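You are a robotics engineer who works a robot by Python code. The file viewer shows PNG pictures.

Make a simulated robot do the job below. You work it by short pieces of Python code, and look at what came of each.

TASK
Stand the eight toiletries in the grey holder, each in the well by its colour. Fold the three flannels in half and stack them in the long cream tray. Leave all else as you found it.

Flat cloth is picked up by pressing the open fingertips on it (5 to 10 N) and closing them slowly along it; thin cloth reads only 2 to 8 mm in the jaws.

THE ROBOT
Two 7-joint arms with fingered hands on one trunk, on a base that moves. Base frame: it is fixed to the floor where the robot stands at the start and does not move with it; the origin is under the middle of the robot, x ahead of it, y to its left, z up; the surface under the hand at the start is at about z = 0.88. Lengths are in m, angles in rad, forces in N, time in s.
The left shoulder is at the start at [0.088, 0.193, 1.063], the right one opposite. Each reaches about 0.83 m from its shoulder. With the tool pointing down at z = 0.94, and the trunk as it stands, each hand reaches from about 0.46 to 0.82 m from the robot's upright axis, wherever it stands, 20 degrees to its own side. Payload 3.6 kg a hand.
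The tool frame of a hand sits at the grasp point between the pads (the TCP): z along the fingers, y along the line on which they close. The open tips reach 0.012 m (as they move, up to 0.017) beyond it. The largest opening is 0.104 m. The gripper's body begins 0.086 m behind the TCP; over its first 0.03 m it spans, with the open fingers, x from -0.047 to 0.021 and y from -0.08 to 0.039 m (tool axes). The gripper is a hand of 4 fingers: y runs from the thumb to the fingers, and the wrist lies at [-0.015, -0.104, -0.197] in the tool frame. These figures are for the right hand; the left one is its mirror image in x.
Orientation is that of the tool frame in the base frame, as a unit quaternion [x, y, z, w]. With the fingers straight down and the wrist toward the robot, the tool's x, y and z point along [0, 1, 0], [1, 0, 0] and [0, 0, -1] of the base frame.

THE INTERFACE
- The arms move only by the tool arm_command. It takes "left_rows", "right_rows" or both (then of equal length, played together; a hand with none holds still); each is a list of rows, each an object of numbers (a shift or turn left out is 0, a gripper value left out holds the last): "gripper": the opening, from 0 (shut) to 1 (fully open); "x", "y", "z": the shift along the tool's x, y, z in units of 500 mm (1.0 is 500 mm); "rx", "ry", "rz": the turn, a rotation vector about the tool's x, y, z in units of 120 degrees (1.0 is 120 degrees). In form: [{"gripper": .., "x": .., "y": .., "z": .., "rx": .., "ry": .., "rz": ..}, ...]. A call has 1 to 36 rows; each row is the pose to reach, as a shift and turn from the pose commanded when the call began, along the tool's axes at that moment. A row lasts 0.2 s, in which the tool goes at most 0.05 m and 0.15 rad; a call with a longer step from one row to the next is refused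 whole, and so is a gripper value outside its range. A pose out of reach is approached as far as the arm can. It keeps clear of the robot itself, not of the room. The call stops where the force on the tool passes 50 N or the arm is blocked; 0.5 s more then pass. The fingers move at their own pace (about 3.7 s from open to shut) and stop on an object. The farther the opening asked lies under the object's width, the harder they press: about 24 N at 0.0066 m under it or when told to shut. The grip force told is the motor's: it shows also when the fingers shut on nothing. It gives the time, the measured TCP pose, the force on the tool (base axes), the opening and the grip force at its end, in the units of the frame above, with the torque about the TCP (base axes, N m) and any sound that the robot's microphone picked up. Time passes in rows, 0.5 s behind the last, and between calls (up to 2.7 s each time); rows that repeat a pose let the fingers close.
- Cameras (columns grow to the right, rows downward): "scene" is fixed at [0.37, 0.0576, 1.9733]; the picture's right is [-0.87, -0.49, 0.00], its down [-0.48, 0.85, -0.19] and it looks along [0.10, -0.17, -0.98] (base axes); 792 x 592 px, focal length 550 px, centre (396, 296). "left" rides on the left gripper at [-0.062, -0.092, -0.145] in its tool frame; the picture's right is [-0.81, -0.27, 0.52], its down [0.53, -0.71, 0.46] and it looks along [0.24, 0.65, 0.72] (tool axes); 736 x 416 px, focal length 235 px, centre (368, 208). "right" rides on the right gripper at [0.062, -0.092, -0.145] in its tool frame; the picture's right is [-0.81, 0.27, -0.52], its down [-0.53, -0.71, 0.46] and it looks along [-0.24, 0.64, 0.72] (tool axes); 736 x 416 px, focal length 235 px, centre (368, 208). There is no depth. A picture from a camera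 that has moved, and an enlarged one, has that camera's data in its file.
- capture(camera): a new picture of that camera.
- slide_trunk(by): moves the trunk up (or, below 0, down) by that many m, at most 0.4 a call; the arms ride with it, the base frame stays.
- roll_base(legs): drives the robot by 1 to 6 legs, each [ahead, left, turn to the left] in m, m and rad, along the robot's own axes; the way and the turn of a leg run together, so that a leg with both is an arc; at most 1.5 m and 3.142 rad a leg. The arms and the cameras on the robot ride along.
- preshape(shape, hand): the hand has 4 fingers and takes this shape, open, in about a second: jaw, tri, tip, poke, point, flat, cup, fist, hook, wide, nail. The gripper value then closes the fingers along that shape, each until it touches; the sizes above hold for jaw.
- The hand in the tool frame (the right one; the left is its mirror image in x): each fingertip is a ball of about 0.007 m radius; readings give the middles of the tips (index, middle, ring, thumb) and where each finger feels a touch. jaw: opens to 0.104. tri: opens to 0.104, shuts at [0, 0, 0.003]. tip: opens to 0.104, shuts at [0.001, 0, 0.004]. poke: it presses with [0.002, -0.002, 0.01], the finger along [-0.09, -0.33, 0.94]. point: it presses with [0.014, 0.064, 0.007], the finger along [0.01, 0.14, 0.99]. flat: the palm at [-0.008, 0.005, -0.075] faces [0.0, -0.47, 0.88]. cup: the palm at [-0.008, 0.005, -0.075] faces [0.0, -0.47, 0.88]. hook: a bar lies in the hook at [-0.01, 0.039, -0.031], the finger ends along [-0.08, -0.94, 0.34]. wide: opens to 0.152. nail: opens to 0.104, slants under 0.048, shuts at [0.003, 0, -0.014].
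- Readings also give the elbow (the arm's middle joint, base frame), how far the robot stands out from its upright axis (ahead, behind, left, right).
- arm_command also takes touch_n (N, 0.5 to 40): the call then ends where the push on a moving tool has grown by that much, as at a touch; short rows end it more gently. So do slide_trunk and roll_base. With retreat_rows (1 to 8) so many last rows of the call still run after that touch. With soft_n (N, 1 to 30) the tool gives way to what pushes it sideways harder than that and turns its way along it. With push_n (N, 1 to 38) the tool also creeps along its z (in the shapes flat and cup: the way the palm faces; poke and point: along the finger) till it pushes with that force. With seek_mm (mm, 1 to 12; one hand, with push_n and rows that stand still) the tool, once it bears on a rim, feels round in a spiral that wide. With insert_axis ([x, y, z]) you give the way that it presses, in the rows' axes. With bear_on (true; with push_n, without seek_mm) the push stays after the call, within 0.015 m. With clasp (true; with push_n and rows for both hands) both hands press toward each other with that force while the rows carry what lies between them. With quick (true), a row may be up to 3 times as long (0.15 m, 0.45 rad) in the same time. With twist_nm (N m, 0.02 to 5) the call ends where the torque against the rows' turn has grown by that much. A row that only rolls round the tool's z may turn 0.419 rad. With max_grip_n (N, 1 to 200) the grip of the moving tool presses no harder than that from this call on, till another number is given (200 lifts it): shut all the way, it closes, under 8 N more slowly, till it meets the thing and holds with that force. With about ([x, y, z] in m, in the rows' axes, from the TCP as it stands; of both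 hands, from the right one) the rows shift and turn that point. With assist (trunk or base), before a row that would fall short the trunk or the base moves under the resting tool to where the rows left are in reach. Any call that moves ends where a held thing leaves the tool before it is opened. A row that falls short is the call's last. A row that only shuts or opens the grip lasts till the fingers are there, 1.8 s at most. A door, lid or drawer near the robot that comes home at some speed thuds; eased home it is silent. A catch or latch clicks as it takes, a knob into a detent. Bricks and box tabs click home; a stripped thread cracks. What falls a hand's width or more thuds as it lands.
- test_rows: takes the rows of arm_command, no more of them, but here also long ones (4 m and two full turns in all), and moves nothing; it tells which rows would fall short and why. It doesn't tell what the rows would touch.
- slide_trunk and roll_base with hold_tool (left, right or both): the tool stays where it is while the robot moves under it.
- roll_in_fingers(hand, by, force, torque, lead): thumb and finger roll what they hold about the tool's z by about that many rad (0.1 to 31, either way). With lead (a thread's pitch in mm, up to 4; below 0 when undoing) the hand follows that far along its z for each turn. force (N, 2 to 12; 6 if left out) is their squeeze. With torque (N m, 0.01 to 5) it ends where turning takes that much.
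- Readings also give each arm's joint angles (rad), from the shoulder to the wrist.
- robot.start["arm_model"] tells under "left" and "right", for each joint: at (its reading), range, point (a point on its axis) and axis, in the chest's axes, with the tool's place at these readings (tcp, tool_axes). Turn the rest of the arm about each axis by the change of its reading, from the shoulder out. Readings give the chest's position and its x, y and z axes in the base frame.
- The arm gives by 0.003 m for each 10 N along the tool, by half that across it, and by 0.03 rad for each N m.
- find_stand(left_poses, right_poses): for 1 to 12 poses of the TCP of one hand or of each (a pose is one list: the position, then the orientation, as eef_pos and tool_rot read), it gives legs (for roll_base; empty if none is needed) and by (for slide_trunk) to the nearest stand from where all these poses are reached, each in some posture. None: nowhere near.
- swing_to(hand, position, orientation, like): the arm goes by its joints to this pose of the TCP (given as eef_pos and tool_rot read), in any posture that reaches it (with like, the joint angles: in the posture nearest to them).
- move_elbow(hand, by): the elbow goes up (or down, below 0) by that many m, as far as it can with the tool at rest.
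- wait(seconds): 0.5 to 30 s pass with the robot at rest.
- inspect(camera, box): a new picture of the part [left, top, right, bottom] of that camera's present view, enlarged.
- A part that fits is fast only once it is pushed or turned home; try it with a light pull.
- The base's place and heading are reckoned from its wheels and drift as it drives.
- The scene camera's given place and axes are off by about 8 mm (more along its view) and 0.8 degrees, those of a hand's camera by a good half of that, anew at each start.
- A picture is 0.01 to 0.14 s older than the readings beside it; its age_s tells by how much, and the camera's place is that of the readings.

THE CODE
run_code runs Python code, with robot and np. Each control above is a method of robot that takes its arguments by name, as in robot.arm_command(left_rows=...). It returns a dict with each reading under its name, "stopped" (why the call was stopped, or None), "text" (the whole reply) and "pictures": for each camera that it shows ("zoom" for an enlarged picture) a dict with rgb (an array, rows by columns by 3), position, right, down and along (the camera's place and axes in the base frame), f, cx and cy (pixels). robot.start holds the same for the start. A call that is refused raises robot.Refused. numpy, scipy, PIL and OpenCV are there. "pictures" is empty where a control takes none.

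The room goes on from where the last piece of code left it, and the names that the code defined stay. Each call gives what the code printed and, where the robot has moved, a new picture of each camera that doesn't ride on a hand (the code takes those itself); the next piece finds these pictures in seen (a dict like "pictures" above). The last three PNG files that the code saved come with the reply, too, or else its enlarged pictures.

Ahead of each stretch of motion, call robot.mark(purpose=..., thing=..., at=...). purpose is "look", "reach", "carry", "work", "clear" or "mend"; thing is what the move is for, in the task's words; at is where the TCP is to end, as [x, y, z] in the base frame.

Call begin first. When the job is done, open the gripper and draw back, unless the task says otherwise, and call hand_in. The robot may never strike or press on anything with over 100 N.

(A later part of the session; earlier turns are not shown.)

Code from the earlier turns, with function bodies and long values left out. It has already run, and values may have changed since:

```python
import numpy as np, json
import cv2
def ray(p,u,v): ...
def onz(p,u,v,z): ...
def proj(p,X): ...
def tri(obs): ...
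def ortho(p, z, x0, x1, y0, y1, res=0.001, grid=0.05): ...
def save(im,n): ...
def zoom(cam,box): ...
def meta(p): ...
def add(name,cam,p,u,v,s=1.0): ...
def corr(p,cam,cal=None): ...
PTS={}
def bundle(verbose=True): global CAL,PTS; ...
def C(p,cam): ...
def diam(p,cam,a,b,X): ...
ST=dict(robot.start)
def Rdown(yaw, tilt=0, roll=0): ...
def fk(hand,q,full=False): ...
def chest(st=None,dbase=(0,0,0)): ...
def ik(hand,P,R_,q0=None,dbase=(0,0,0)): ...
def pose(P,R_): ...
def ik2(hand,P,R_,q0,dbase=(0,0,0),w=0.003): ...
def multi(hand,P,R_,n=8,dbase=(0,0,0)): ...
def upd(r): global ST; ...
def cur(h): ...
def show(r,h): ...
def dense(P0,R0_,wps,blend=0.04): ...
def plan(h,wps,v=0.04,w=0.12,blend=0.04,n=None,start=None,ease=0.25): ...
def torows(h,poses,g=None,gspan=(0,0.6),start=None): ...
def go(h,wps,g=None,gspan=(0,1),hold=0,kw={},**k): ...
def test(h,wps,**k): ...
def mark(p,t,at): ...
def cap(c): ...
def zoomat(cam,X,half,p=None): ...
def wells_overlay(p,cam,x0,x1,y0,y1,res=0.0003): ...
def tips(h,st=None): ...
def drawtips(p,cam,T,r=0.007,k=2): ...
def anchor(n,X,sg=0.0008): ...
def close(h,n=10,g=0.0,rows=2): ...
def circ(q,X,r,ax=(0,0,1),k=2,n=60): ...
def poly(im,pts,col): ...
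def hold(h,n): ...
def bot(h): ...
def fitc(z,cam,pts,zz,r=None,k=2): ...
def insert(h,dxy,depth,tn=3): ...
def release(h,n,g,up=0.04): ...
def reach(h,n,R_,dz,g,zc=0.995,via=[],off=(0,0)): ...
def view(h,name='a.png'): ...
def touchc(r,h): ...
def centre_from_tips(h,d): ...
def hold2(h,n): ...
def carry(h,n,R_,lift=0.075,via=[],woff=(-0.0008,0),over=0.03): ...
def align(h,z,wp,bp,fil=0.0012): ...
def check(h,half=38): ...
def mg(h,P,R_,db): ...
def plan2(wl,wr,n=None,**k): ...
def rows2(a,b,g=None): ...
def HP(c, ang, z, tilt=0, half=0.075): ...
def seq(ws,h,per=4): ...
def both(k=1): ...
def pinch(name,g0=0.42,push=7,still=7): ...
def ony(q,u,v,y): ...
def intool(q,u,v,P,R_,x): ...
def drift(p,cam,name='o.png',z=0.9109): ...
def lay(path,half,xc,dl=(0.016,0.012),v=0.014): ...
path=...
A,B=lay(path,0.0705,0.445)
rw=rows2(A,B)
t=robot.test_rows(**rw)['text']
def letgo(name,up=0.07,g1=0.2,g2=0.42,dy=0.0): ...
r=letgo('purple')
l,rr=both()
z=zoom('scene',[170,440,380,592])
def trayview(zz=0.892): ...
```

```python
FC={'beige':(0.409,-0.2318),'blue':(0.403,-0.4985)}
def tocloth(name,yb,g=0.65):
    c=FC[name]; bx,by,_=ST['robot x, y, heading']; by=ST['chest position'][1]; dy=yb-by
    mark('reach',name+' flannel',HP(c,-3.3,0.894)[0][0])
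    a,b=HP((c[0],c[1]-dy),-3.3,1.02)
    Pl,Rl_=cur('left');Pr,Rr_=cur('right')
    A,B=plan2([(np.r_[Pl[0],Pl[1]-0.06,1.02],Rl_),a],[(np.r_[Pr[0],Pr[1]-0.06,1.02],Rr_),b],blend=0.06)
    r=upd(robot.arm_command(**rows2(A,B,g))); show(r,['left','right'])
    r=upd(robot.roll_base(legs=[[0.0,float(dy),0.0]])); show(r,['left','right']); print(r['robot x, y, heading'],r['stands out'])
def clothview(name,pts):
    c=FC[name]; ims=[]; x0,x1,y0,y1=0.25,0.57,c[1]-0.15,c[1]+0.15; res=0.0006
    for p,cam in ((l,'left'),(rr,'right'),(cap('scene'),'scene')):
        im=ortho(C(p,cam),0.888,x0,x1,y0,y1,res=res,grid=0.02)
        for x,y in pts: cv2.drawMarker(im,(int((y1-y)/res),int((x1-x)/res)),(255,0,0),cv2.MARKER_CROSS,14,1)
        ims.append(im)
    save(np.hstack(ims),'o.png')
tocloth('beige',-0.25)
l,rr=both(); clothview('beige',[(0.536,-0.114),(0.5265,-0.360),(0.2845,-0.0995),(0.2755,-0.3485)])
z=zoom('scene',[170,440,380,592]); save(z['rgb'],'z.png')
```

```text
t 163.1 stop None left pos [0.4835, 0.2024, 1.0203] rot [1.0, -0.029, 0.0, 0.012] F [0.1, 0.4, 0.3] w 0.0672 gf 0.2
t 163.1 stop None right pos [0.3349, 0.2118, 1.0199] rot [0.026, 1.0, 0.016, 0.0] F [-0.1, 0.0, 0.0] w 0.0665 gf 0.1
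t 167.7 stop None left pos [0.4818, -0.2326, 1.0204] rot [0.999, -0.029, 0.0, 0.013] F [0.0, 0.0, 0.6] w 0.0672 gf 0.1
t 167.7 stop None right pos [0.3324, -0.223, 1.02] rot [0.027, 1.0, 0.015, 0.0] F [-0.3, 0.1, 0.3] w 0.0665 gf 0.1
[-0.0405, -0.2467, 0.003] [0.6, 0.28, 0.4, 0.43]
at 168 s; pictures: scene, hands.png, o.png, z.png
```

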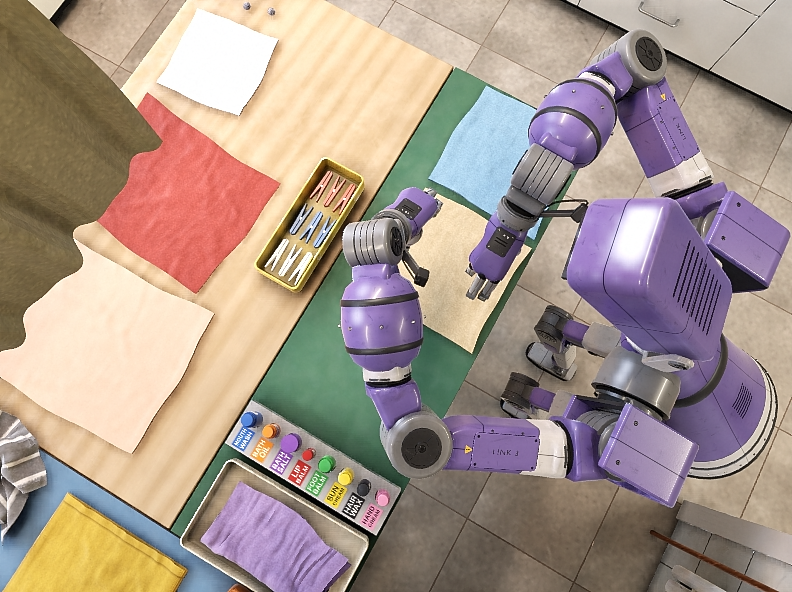

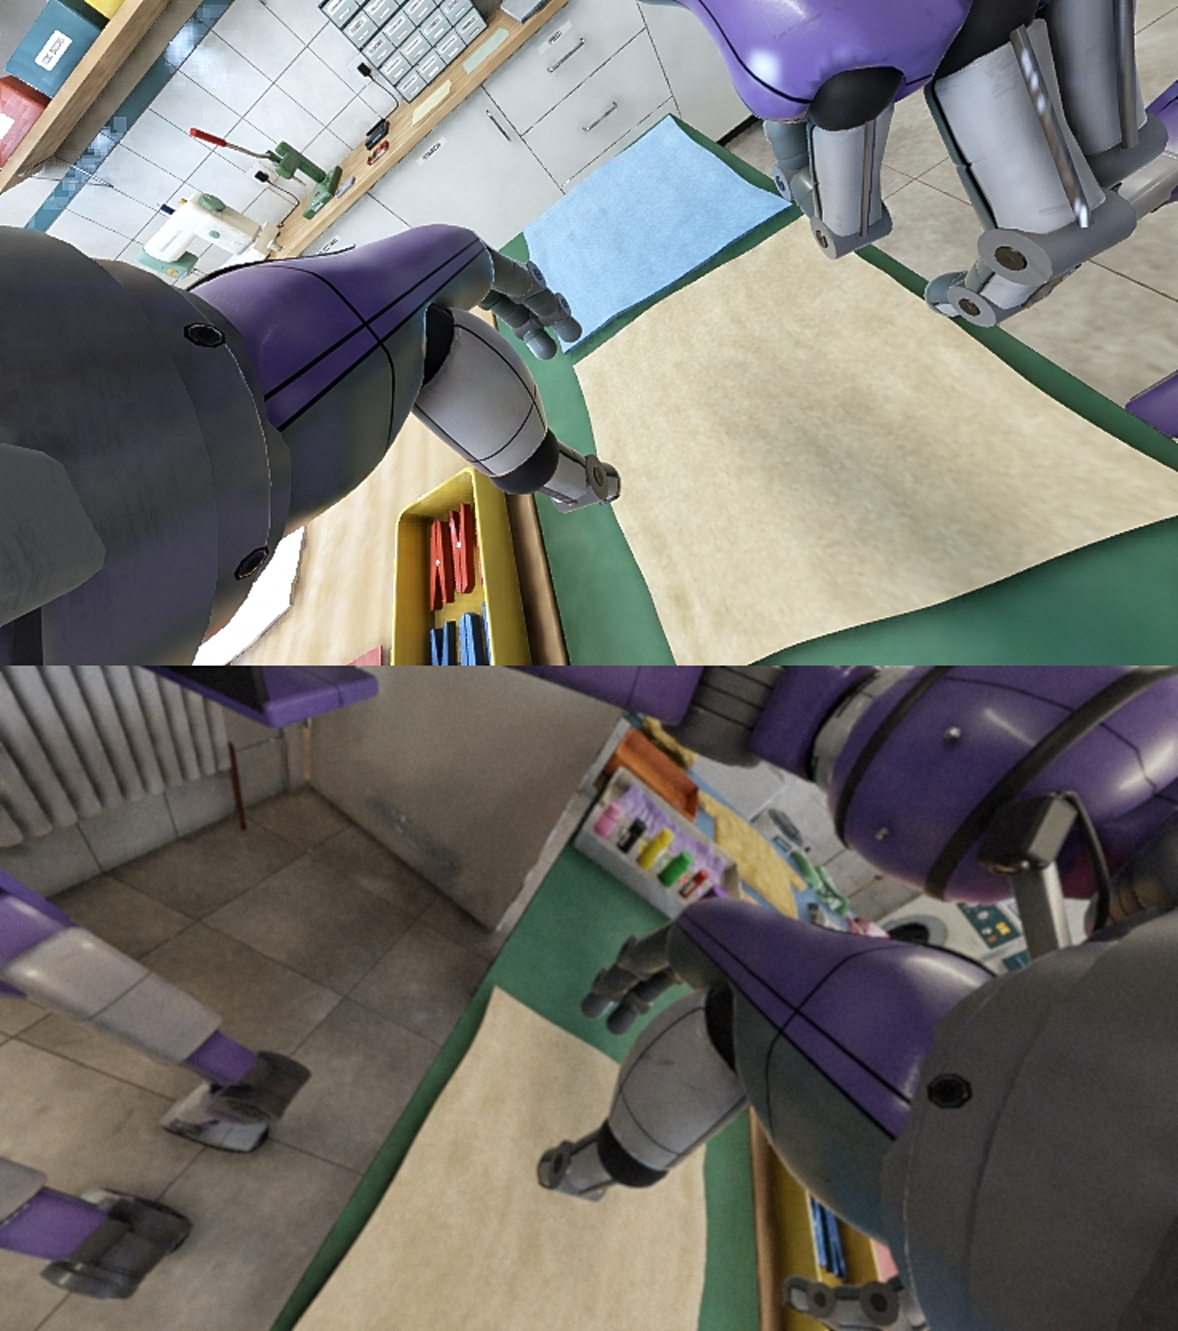

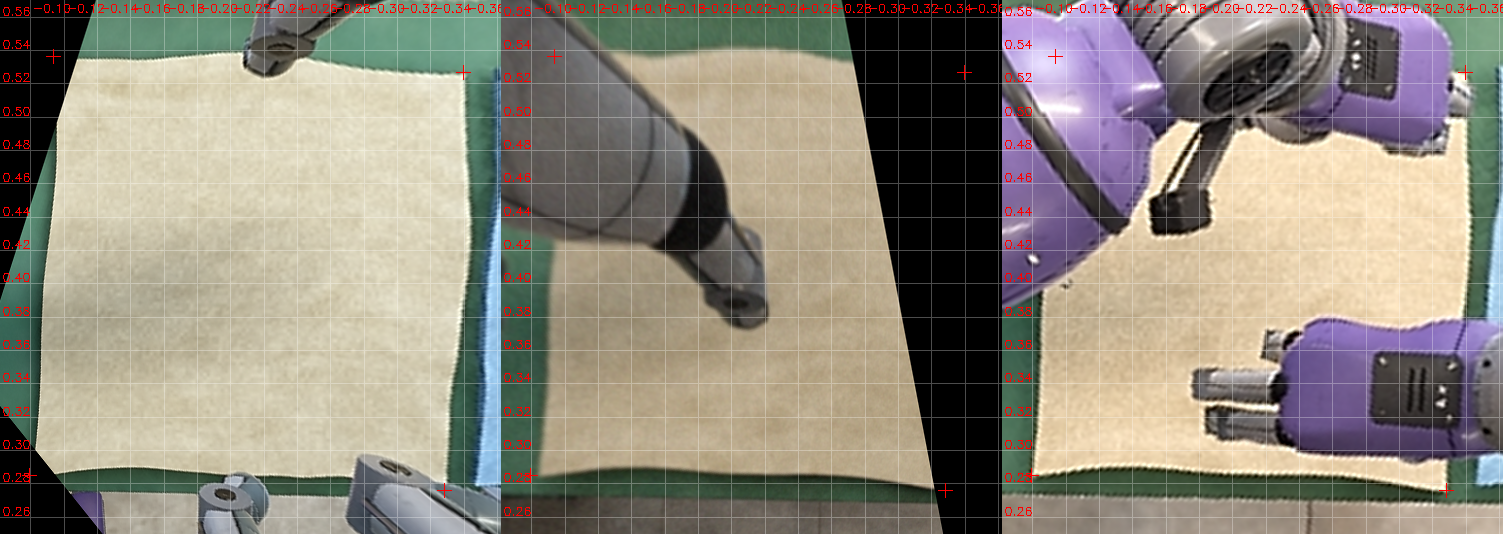

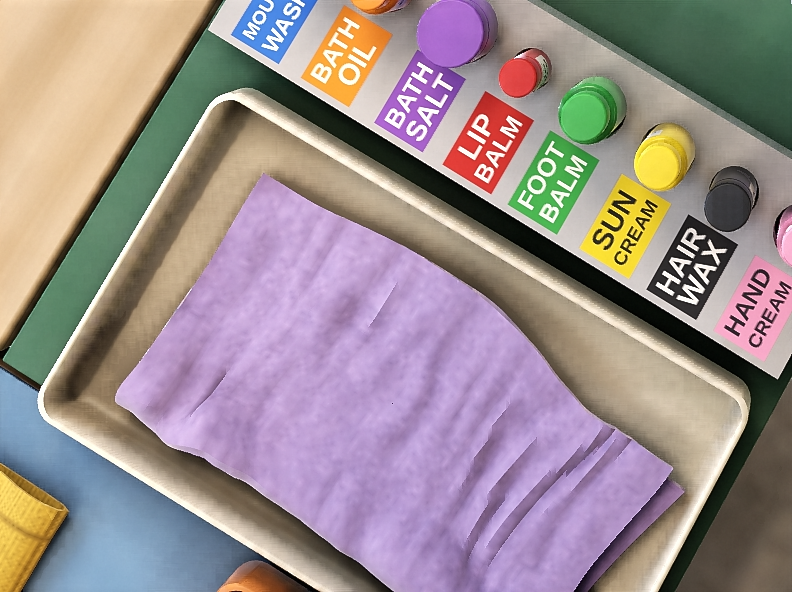

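```python
a,b=HP((0.409,-0.2328),-3.3,0.903)
A,B=plan2([a],[b],v=0.03)
r=upd(robot.arm_command(**rows2(A,B))); show(r,['left','right'])
r=pinch('beige',g0=0.65,push=6,still=5); l,rr=both()
Zr=zoom('right',[250,200,450,340]); Zl2=zoom('left',[290,180,490,320]); save(np.vstack([Zl2['rgb'],Zr['rgb']]),'a.png')
```

```text
t 169.3 stop None left pos [0.4838, -0.2367, 0.903] rot [0.999, -0.029, 0.0, 0.013] F [0.2, 0.2, 0.6] w 0.0672 gf 0.0
t 169.3 stop None right pos [0.3344, -0.2285, 0.9023] rot [0.027, 1.0, 0.015, 0.0] F [-0.2, -0.1, 0.1] w 0.0665 gf 0.1
t 176.5 stop None left pos [0.4838, -0.239, 0.8941] rot [0.999, -0.028, 0.0, 0.017] F [0.4, -3.2, 6.9] w 0.0104 gf 20.3
t 176.5 stop None right pos [0.3349, -0.2273, 0.8928] rot [0.029, 0.999, 0.015, 0.001] F [2.0, 1.4, 6.9] w 0.0112 gf 19.6
[[-0.0079, 0.0141, 0.0044], [0.009, 0.0114, 0.0024], [0.0249, -0.0039, -0.0657], [-0.0019, -0.0057, 0.001]] None
[[0.0091, 0.0131, 0.0038], [-0.0089, 0.0128, 0.0025], [-0.0256, -0.0036, -0.0654], [0.0016, -0.0039, -0.0004]] None
at 177 s; pictures: scene, hands.png, a.png
```

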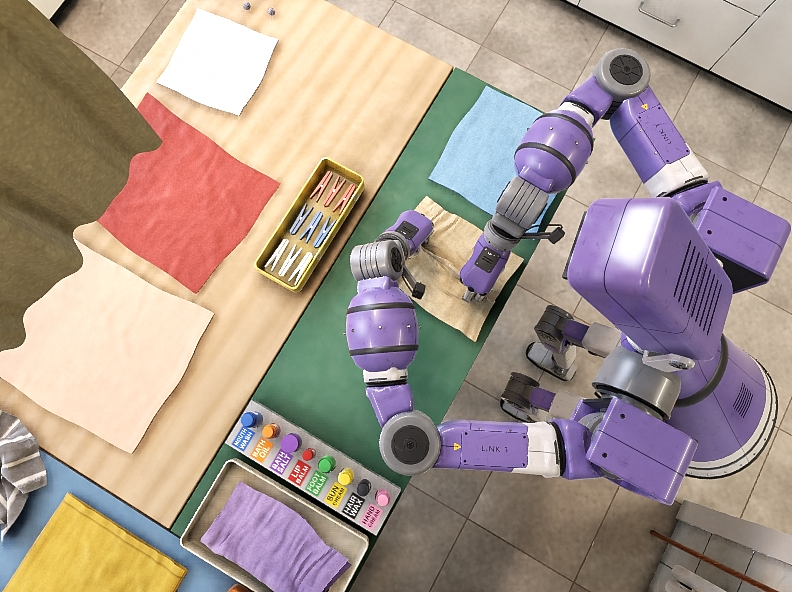

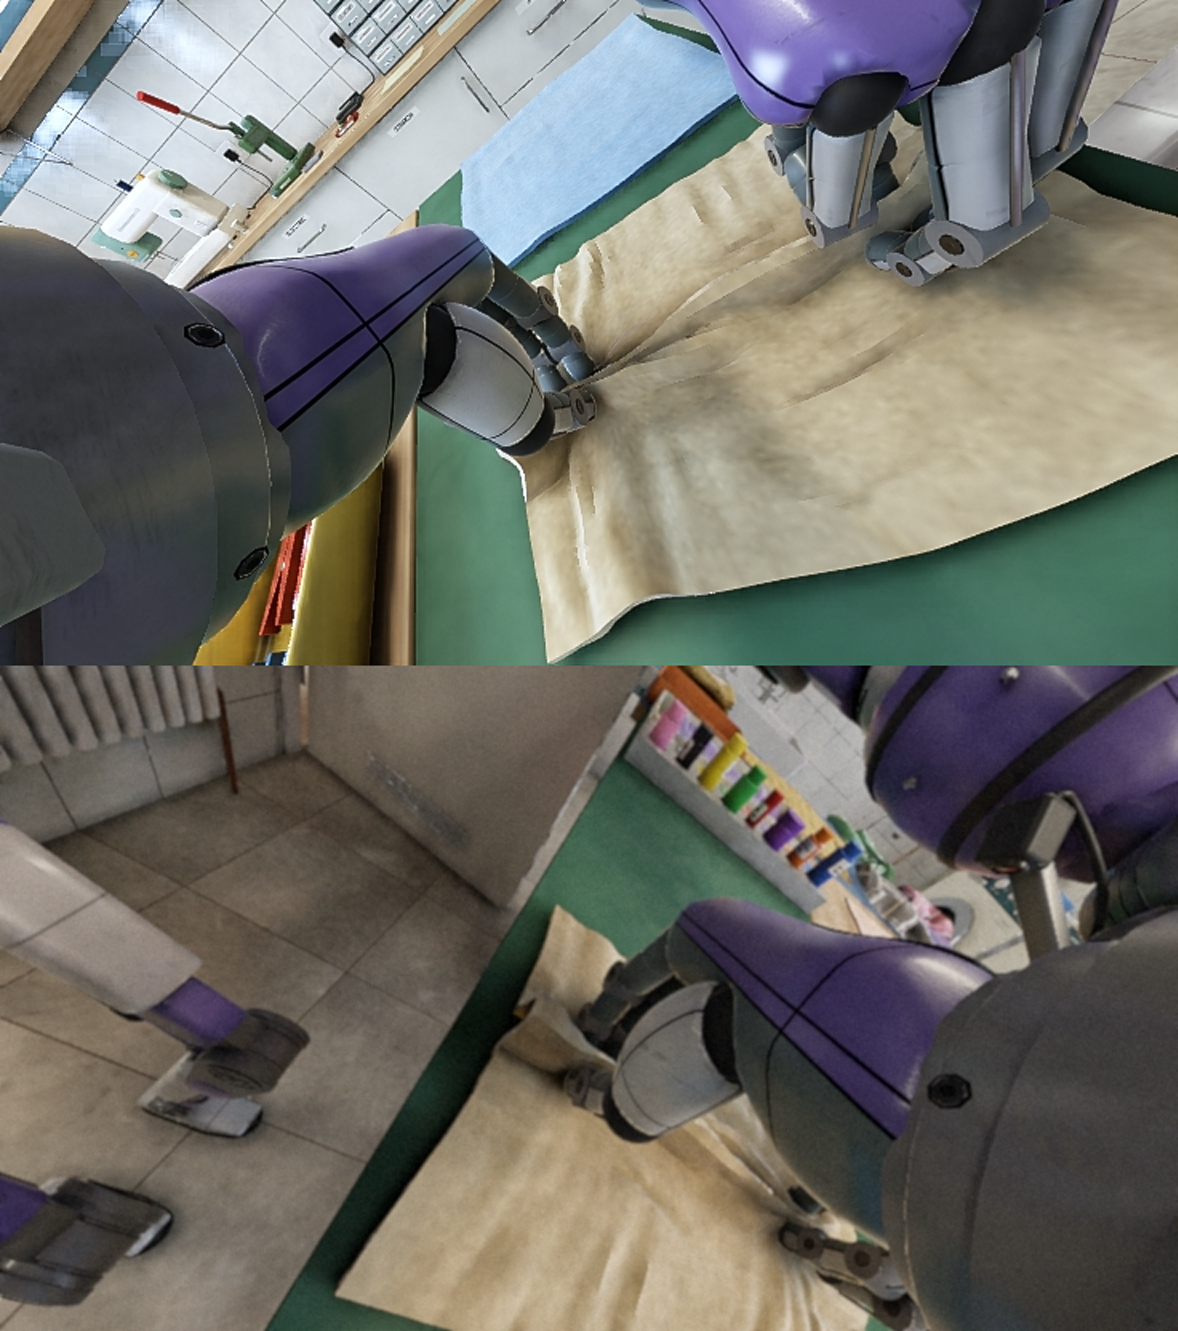

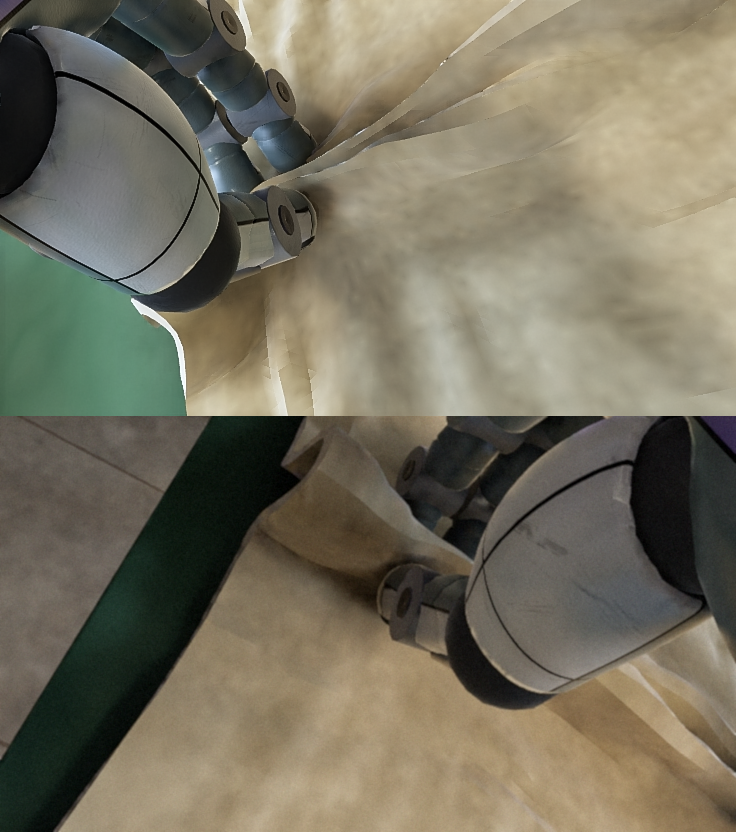

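```python
def liftup(name,c,yend,xend=0.445):
    a1,b1=HP(c,-3.3,1.02,half=0.0745); a2,b2=HP((xend,yend),-1.2,1.105,half=0.0745)
    mark('work',name+' flannel',a2[0])
    A,B=plan2([a1,a2],[b1,b2],v=0.018,blend=0.05,ease=0.35)
    r=upd(robot.arm_command(**rows2(A,B))); show(r,['left','right']); return r
r=liftup('beige',(0.4093,-0.2328),-0.20)
l,rr=both()
z=zoomat('scene',[0.44,-0.2,1.05],90); save(z['rgb'],'z.png')
```

```text
t 181.0 stop None left pos [0.5197, -0.2014, 1.1029] rot [1.0, -0.012, 0.001, 0.01] F [-0.3, 0.1, 0.2] w 0.0095 gf 20.1
t 181.0 stop None right pos [0.3704, -0.1983, 1.1018] rot [0.01, 1.0, 0.011, -0.002] F [0.2, -0.2, -0.5] w 0.0104 gf 20.1
at 182 s; pictures: scene, hands.png, z.png
```

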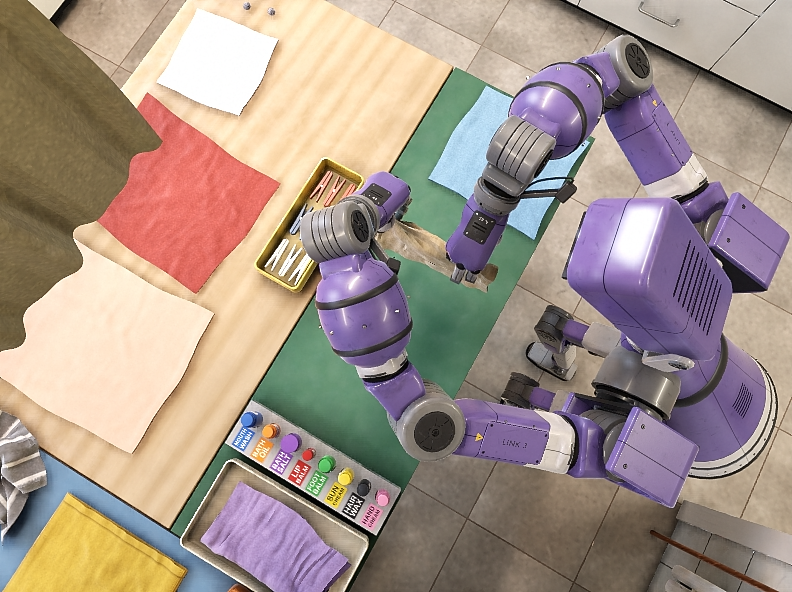

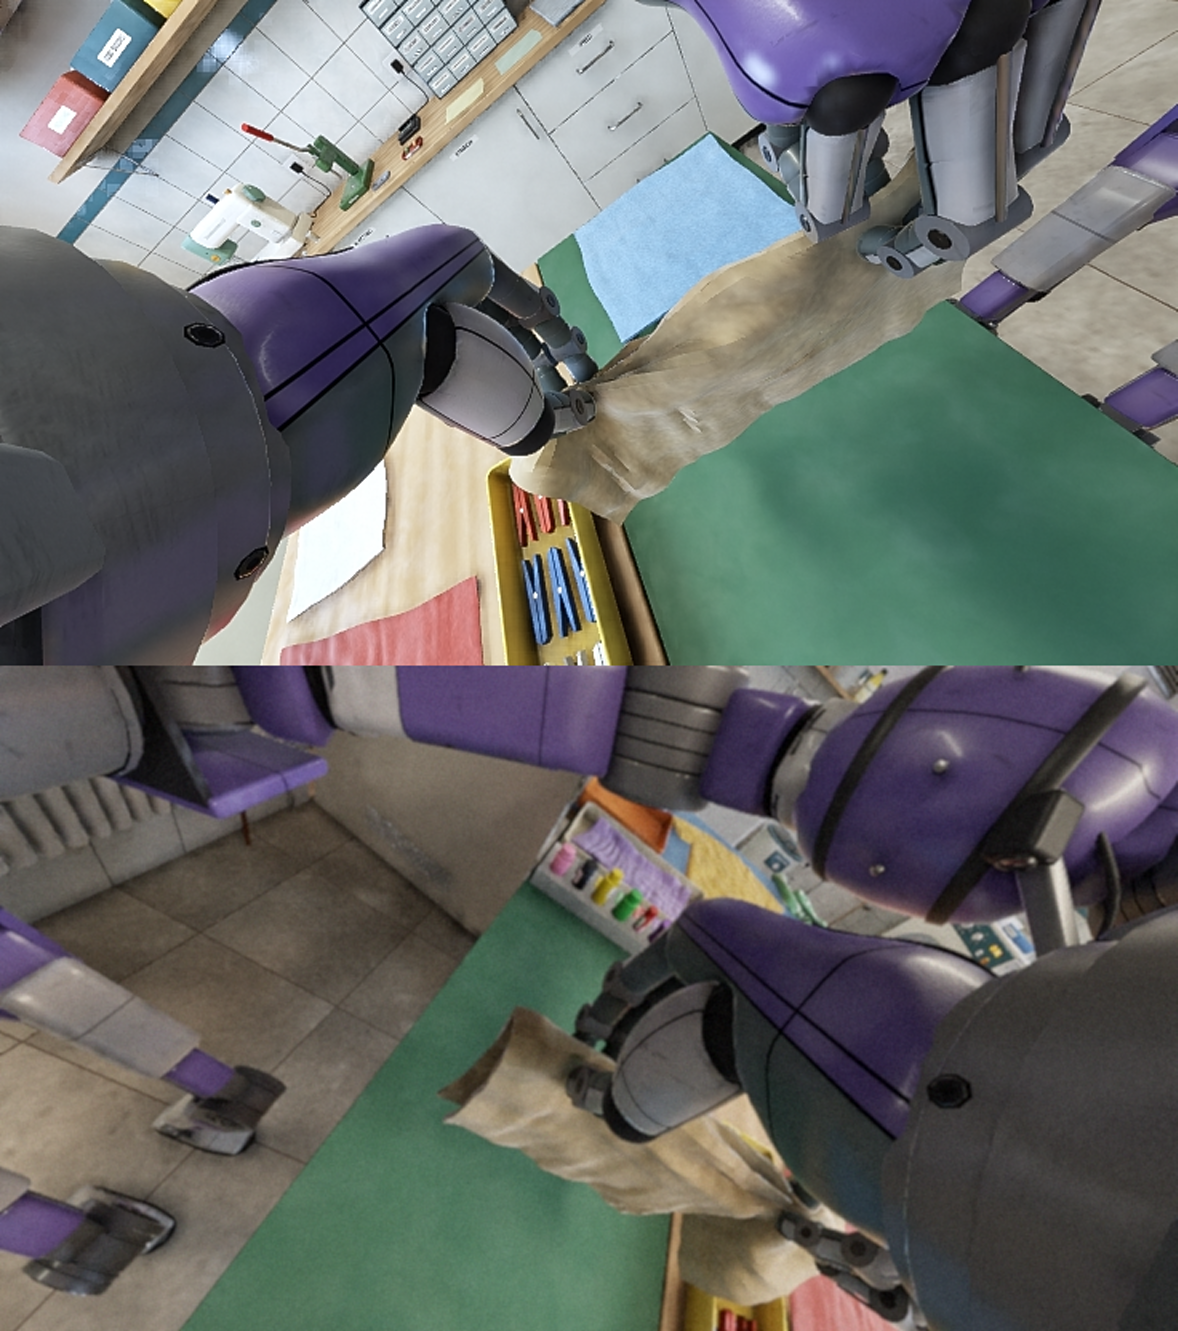

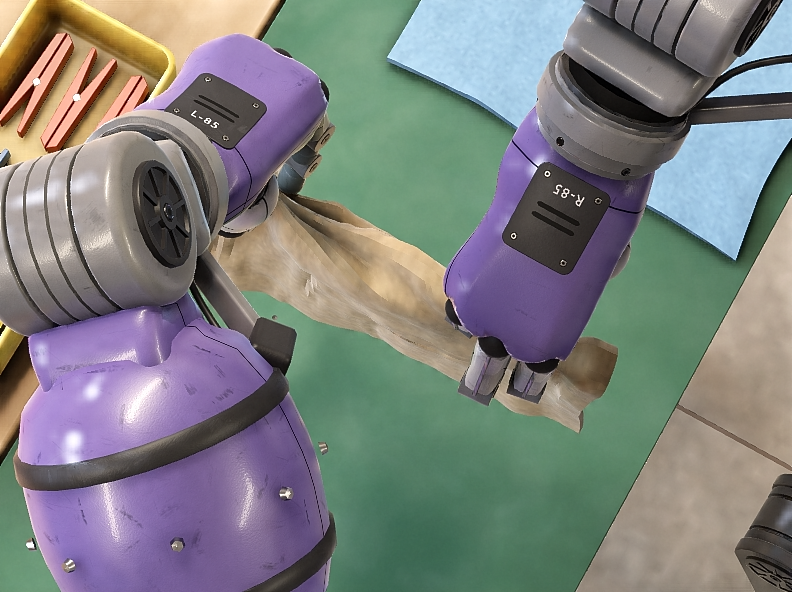

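```python
qs=C(z,'scene');qr=C(rr,'right');ql=C(l,'left')
X=tri([(qs,580,432),(qr,440/1.6,(1095-666)/1.6)]); print(X)
print(tri([(qs,580,432),(ql,960/1.6,297/1.6)]), tri([(qs,252,288),(ql,690/1.6,462/1.6)]))
assert X[0][2]>0.978
mark('carry','beige flannel',[0.515,0.405,0.922])
dy=0.189-ST['chest position'][1]
r=upd(robot.roll_base(legs=[[0.0,float(dy),0.0]])); show(r,['left','right']); print(r['robot x, y, heading'],r['stands out'],r['chest position'])
l,rr=both(); save(np.hstack([drift(l,'left'),drift(rr,'right')]),'o.png')
```

```text
(array([ 0.321, -0.197,  0.99 ]), [array([-2. , -1.5]), array([-1.1, -0.8])])
(array([ 0.3192, -0.1949,  0.989 ]), [array([-1.1,  3.7]), array([-2.4, -1.4])]) (array([ 0.5146, -0.1906,  0.9651]), [array([11.5,  1.5]), array([-3.6,  4.4])])
t 186.5 stop None left pos [0.5213, 0.2334, 1.1027] rot [1.0, -0.014, 0.001, 0.01] F [0.0, 0.1, 0.4] w 0.0095 gf 19.5
t 186.5 stop None right pos [0.3718, 0.2365, 1.1017] rot [0.011, 1.0, 0.01, -0.002] F [0.3, 0.2, -0.1] w 0.0104 gf 19.9
[-0.0411, 0.1856, -0.0] [0.63, 0.28, 0.37, 0.38] [0.0297, 0.1905, 1.0817]
at 187 s; pictures: scene, hands.png, o.png
```

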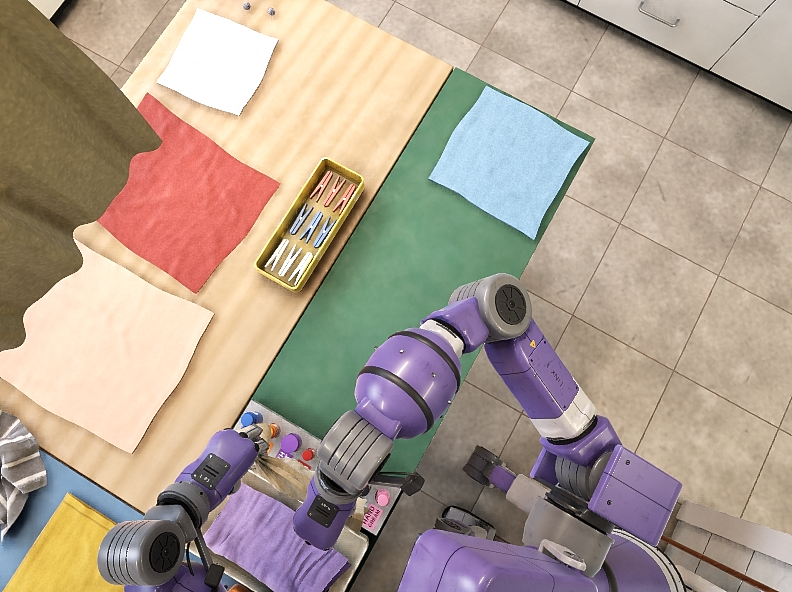

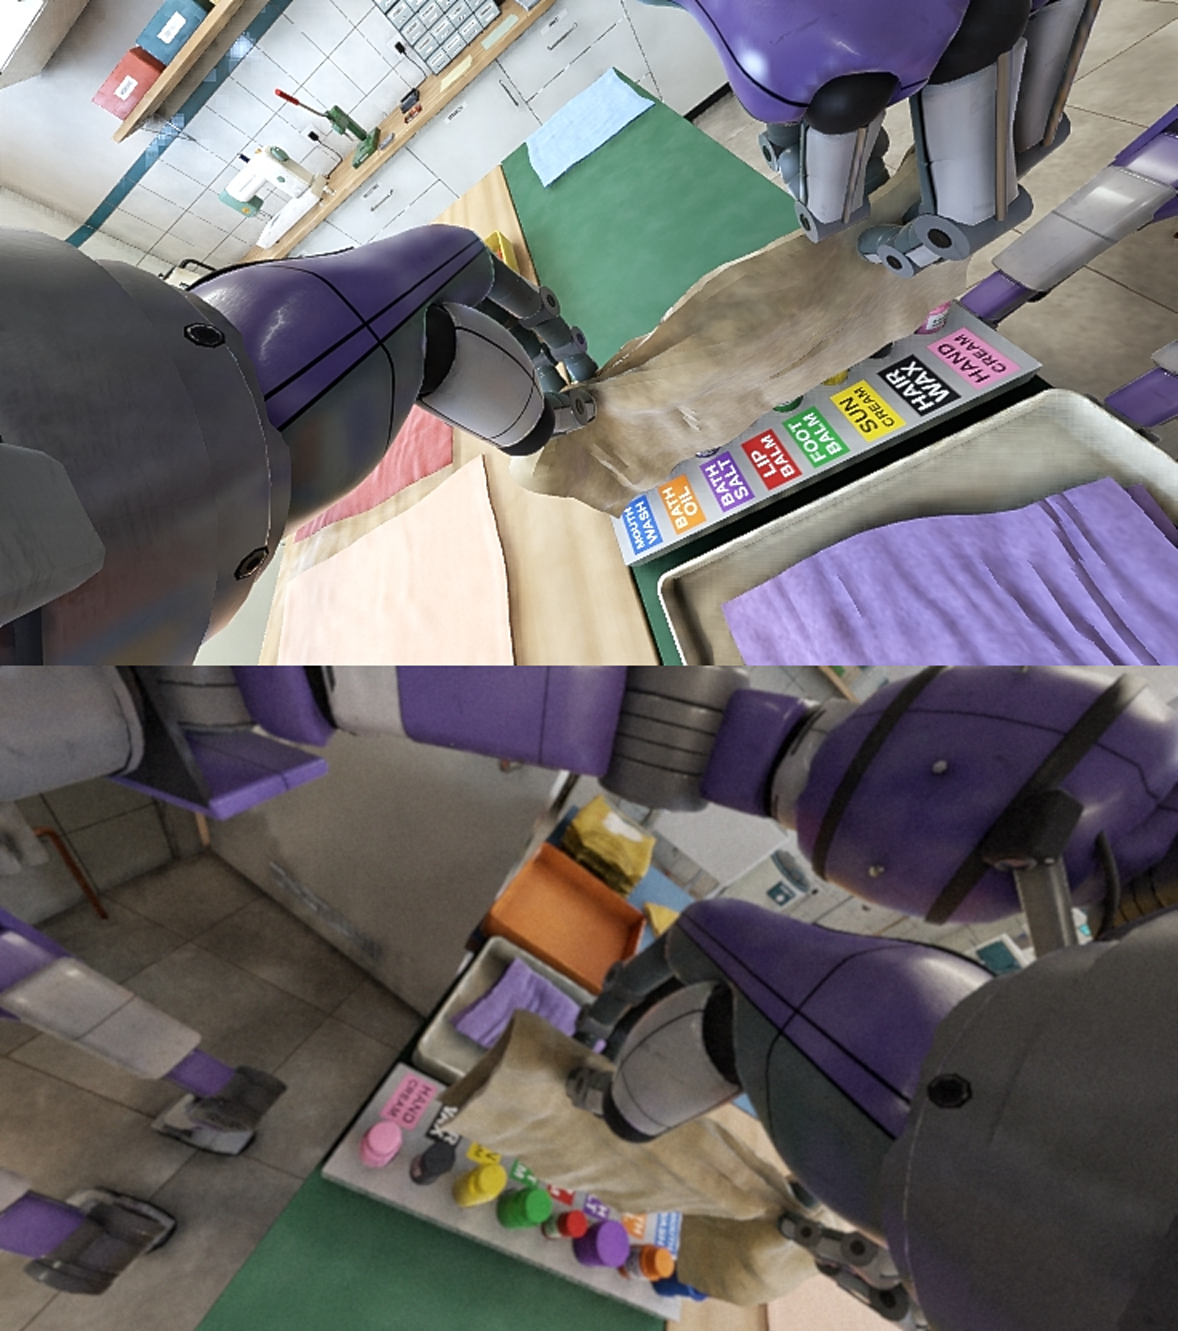

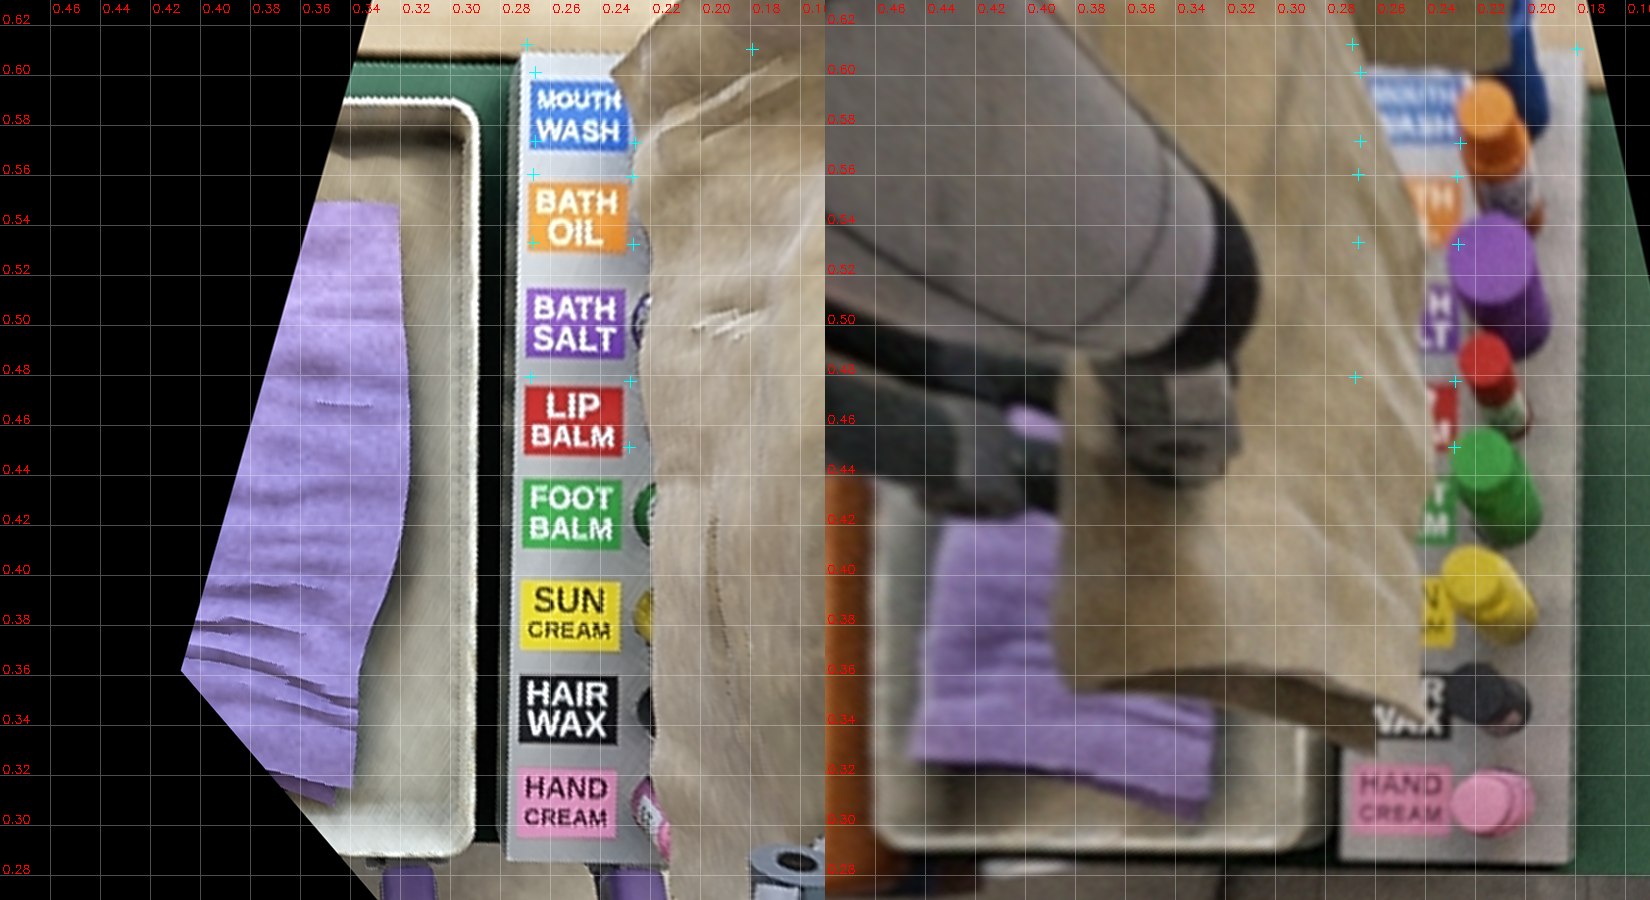

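```python
path=[(0.297,1.06,0),(0.308,1.012,0),(0.322,0.997,0.05),(0.348,0.985,0.25),(0.374,0.968,0.5),(0.396,0.945,0.8),(0.411,0.923,1)]
A,B=lay(path,0.0745,0.439,dl=(0,0)); print(len(A)); rw=rows2(A,B)
t=robot.test_rows(**rw)['text']; assert 'every row' in t,t
r=upd(robot.arm_command(**rw)); show(r,['left','right'])
l,rr=both(); z=zoom('scene',[170,440,380,592]); trayview(0.90)
```

```text
22
t 194.0 stop None left pos [0.5131, 0.4081, 0.9236] rot [1.0, -0.009, -0.002, 0.013] F [0.1, 0.0, 0.7] w 0.0095 gf 20.4
t 194.0 stop None right pos [0.3653, 0.4117, 0.9235] rot [0.011, 1.0, 0.012, 0.002] F [0.1, -0.1, -0.1] w 0.0104 gf 19.9
at 194 s; pictures: scene, hands.png, o.png
```

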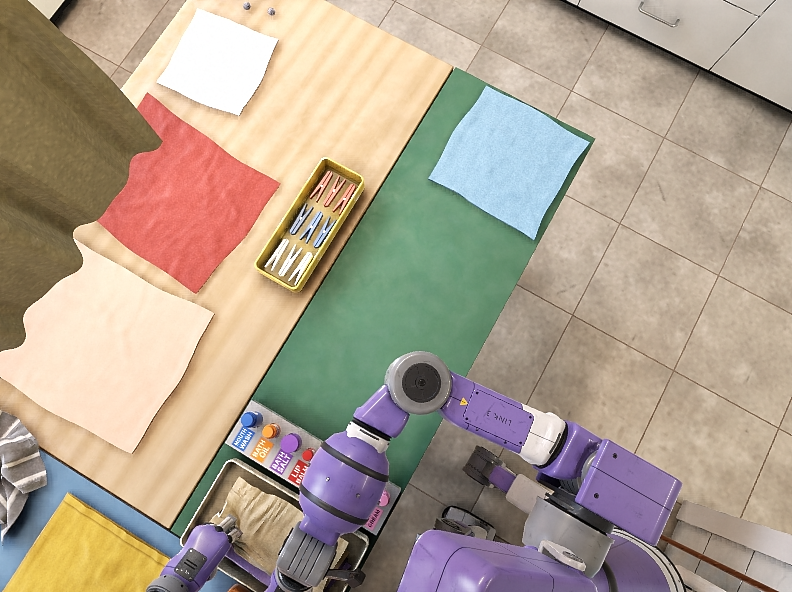

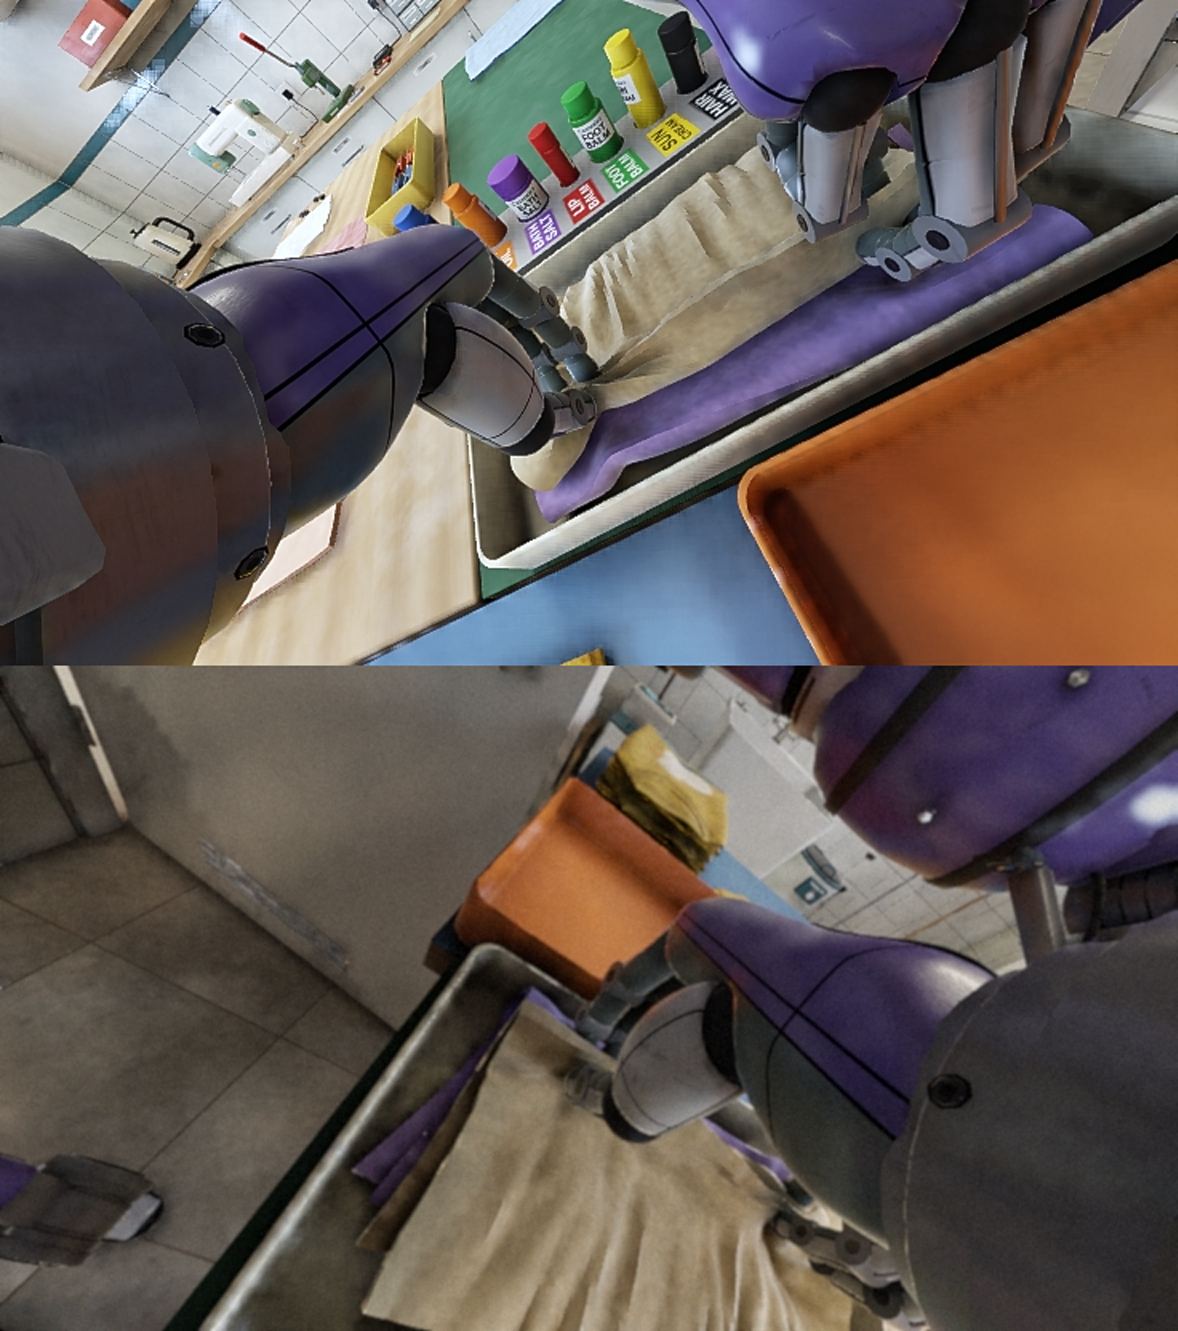

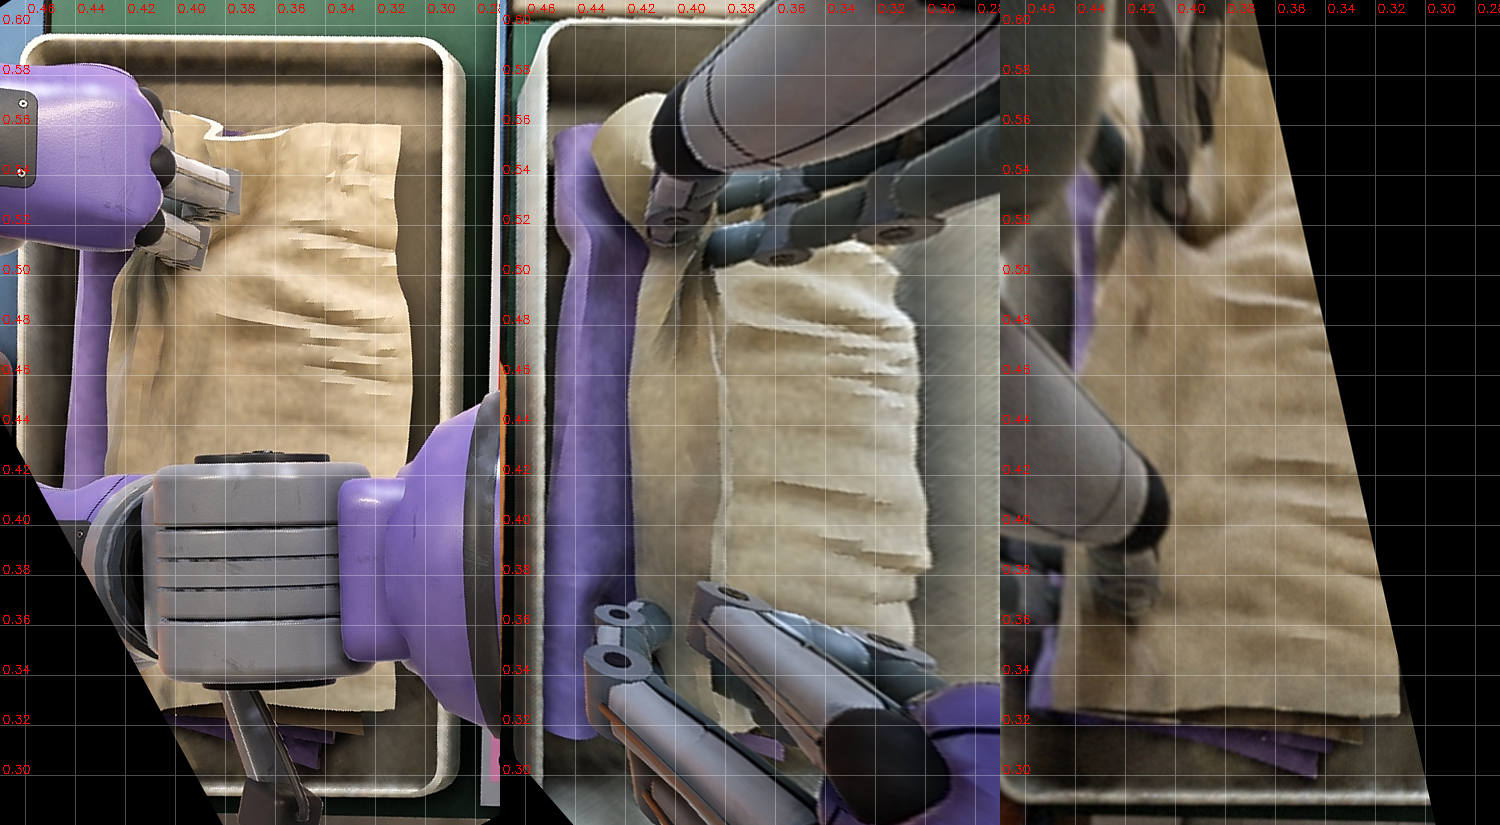

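```python
r=letgo('beige',up=0.065)
l,rr=both(); z=zoom('scene',[170,440,380,592]); trayview(0.90)
```

```text
t 196.9 stop None left pos [0.513, 0.4083, 0.9881] rot [1.0, -0.01, -0.002, 0.013] F [0.4, 0.3, 0.6] w 0.044 gf 0.2
t 196.9 stop None right pos [0.3652, 0.4113, 0.9883] rot [0.011, 1.0, 0.013, 0.002] F [0.1, -0.3, -0.2] w 0.0435 gf 0.2
at 197 s; pictures: scene, hands.png, o.png
```

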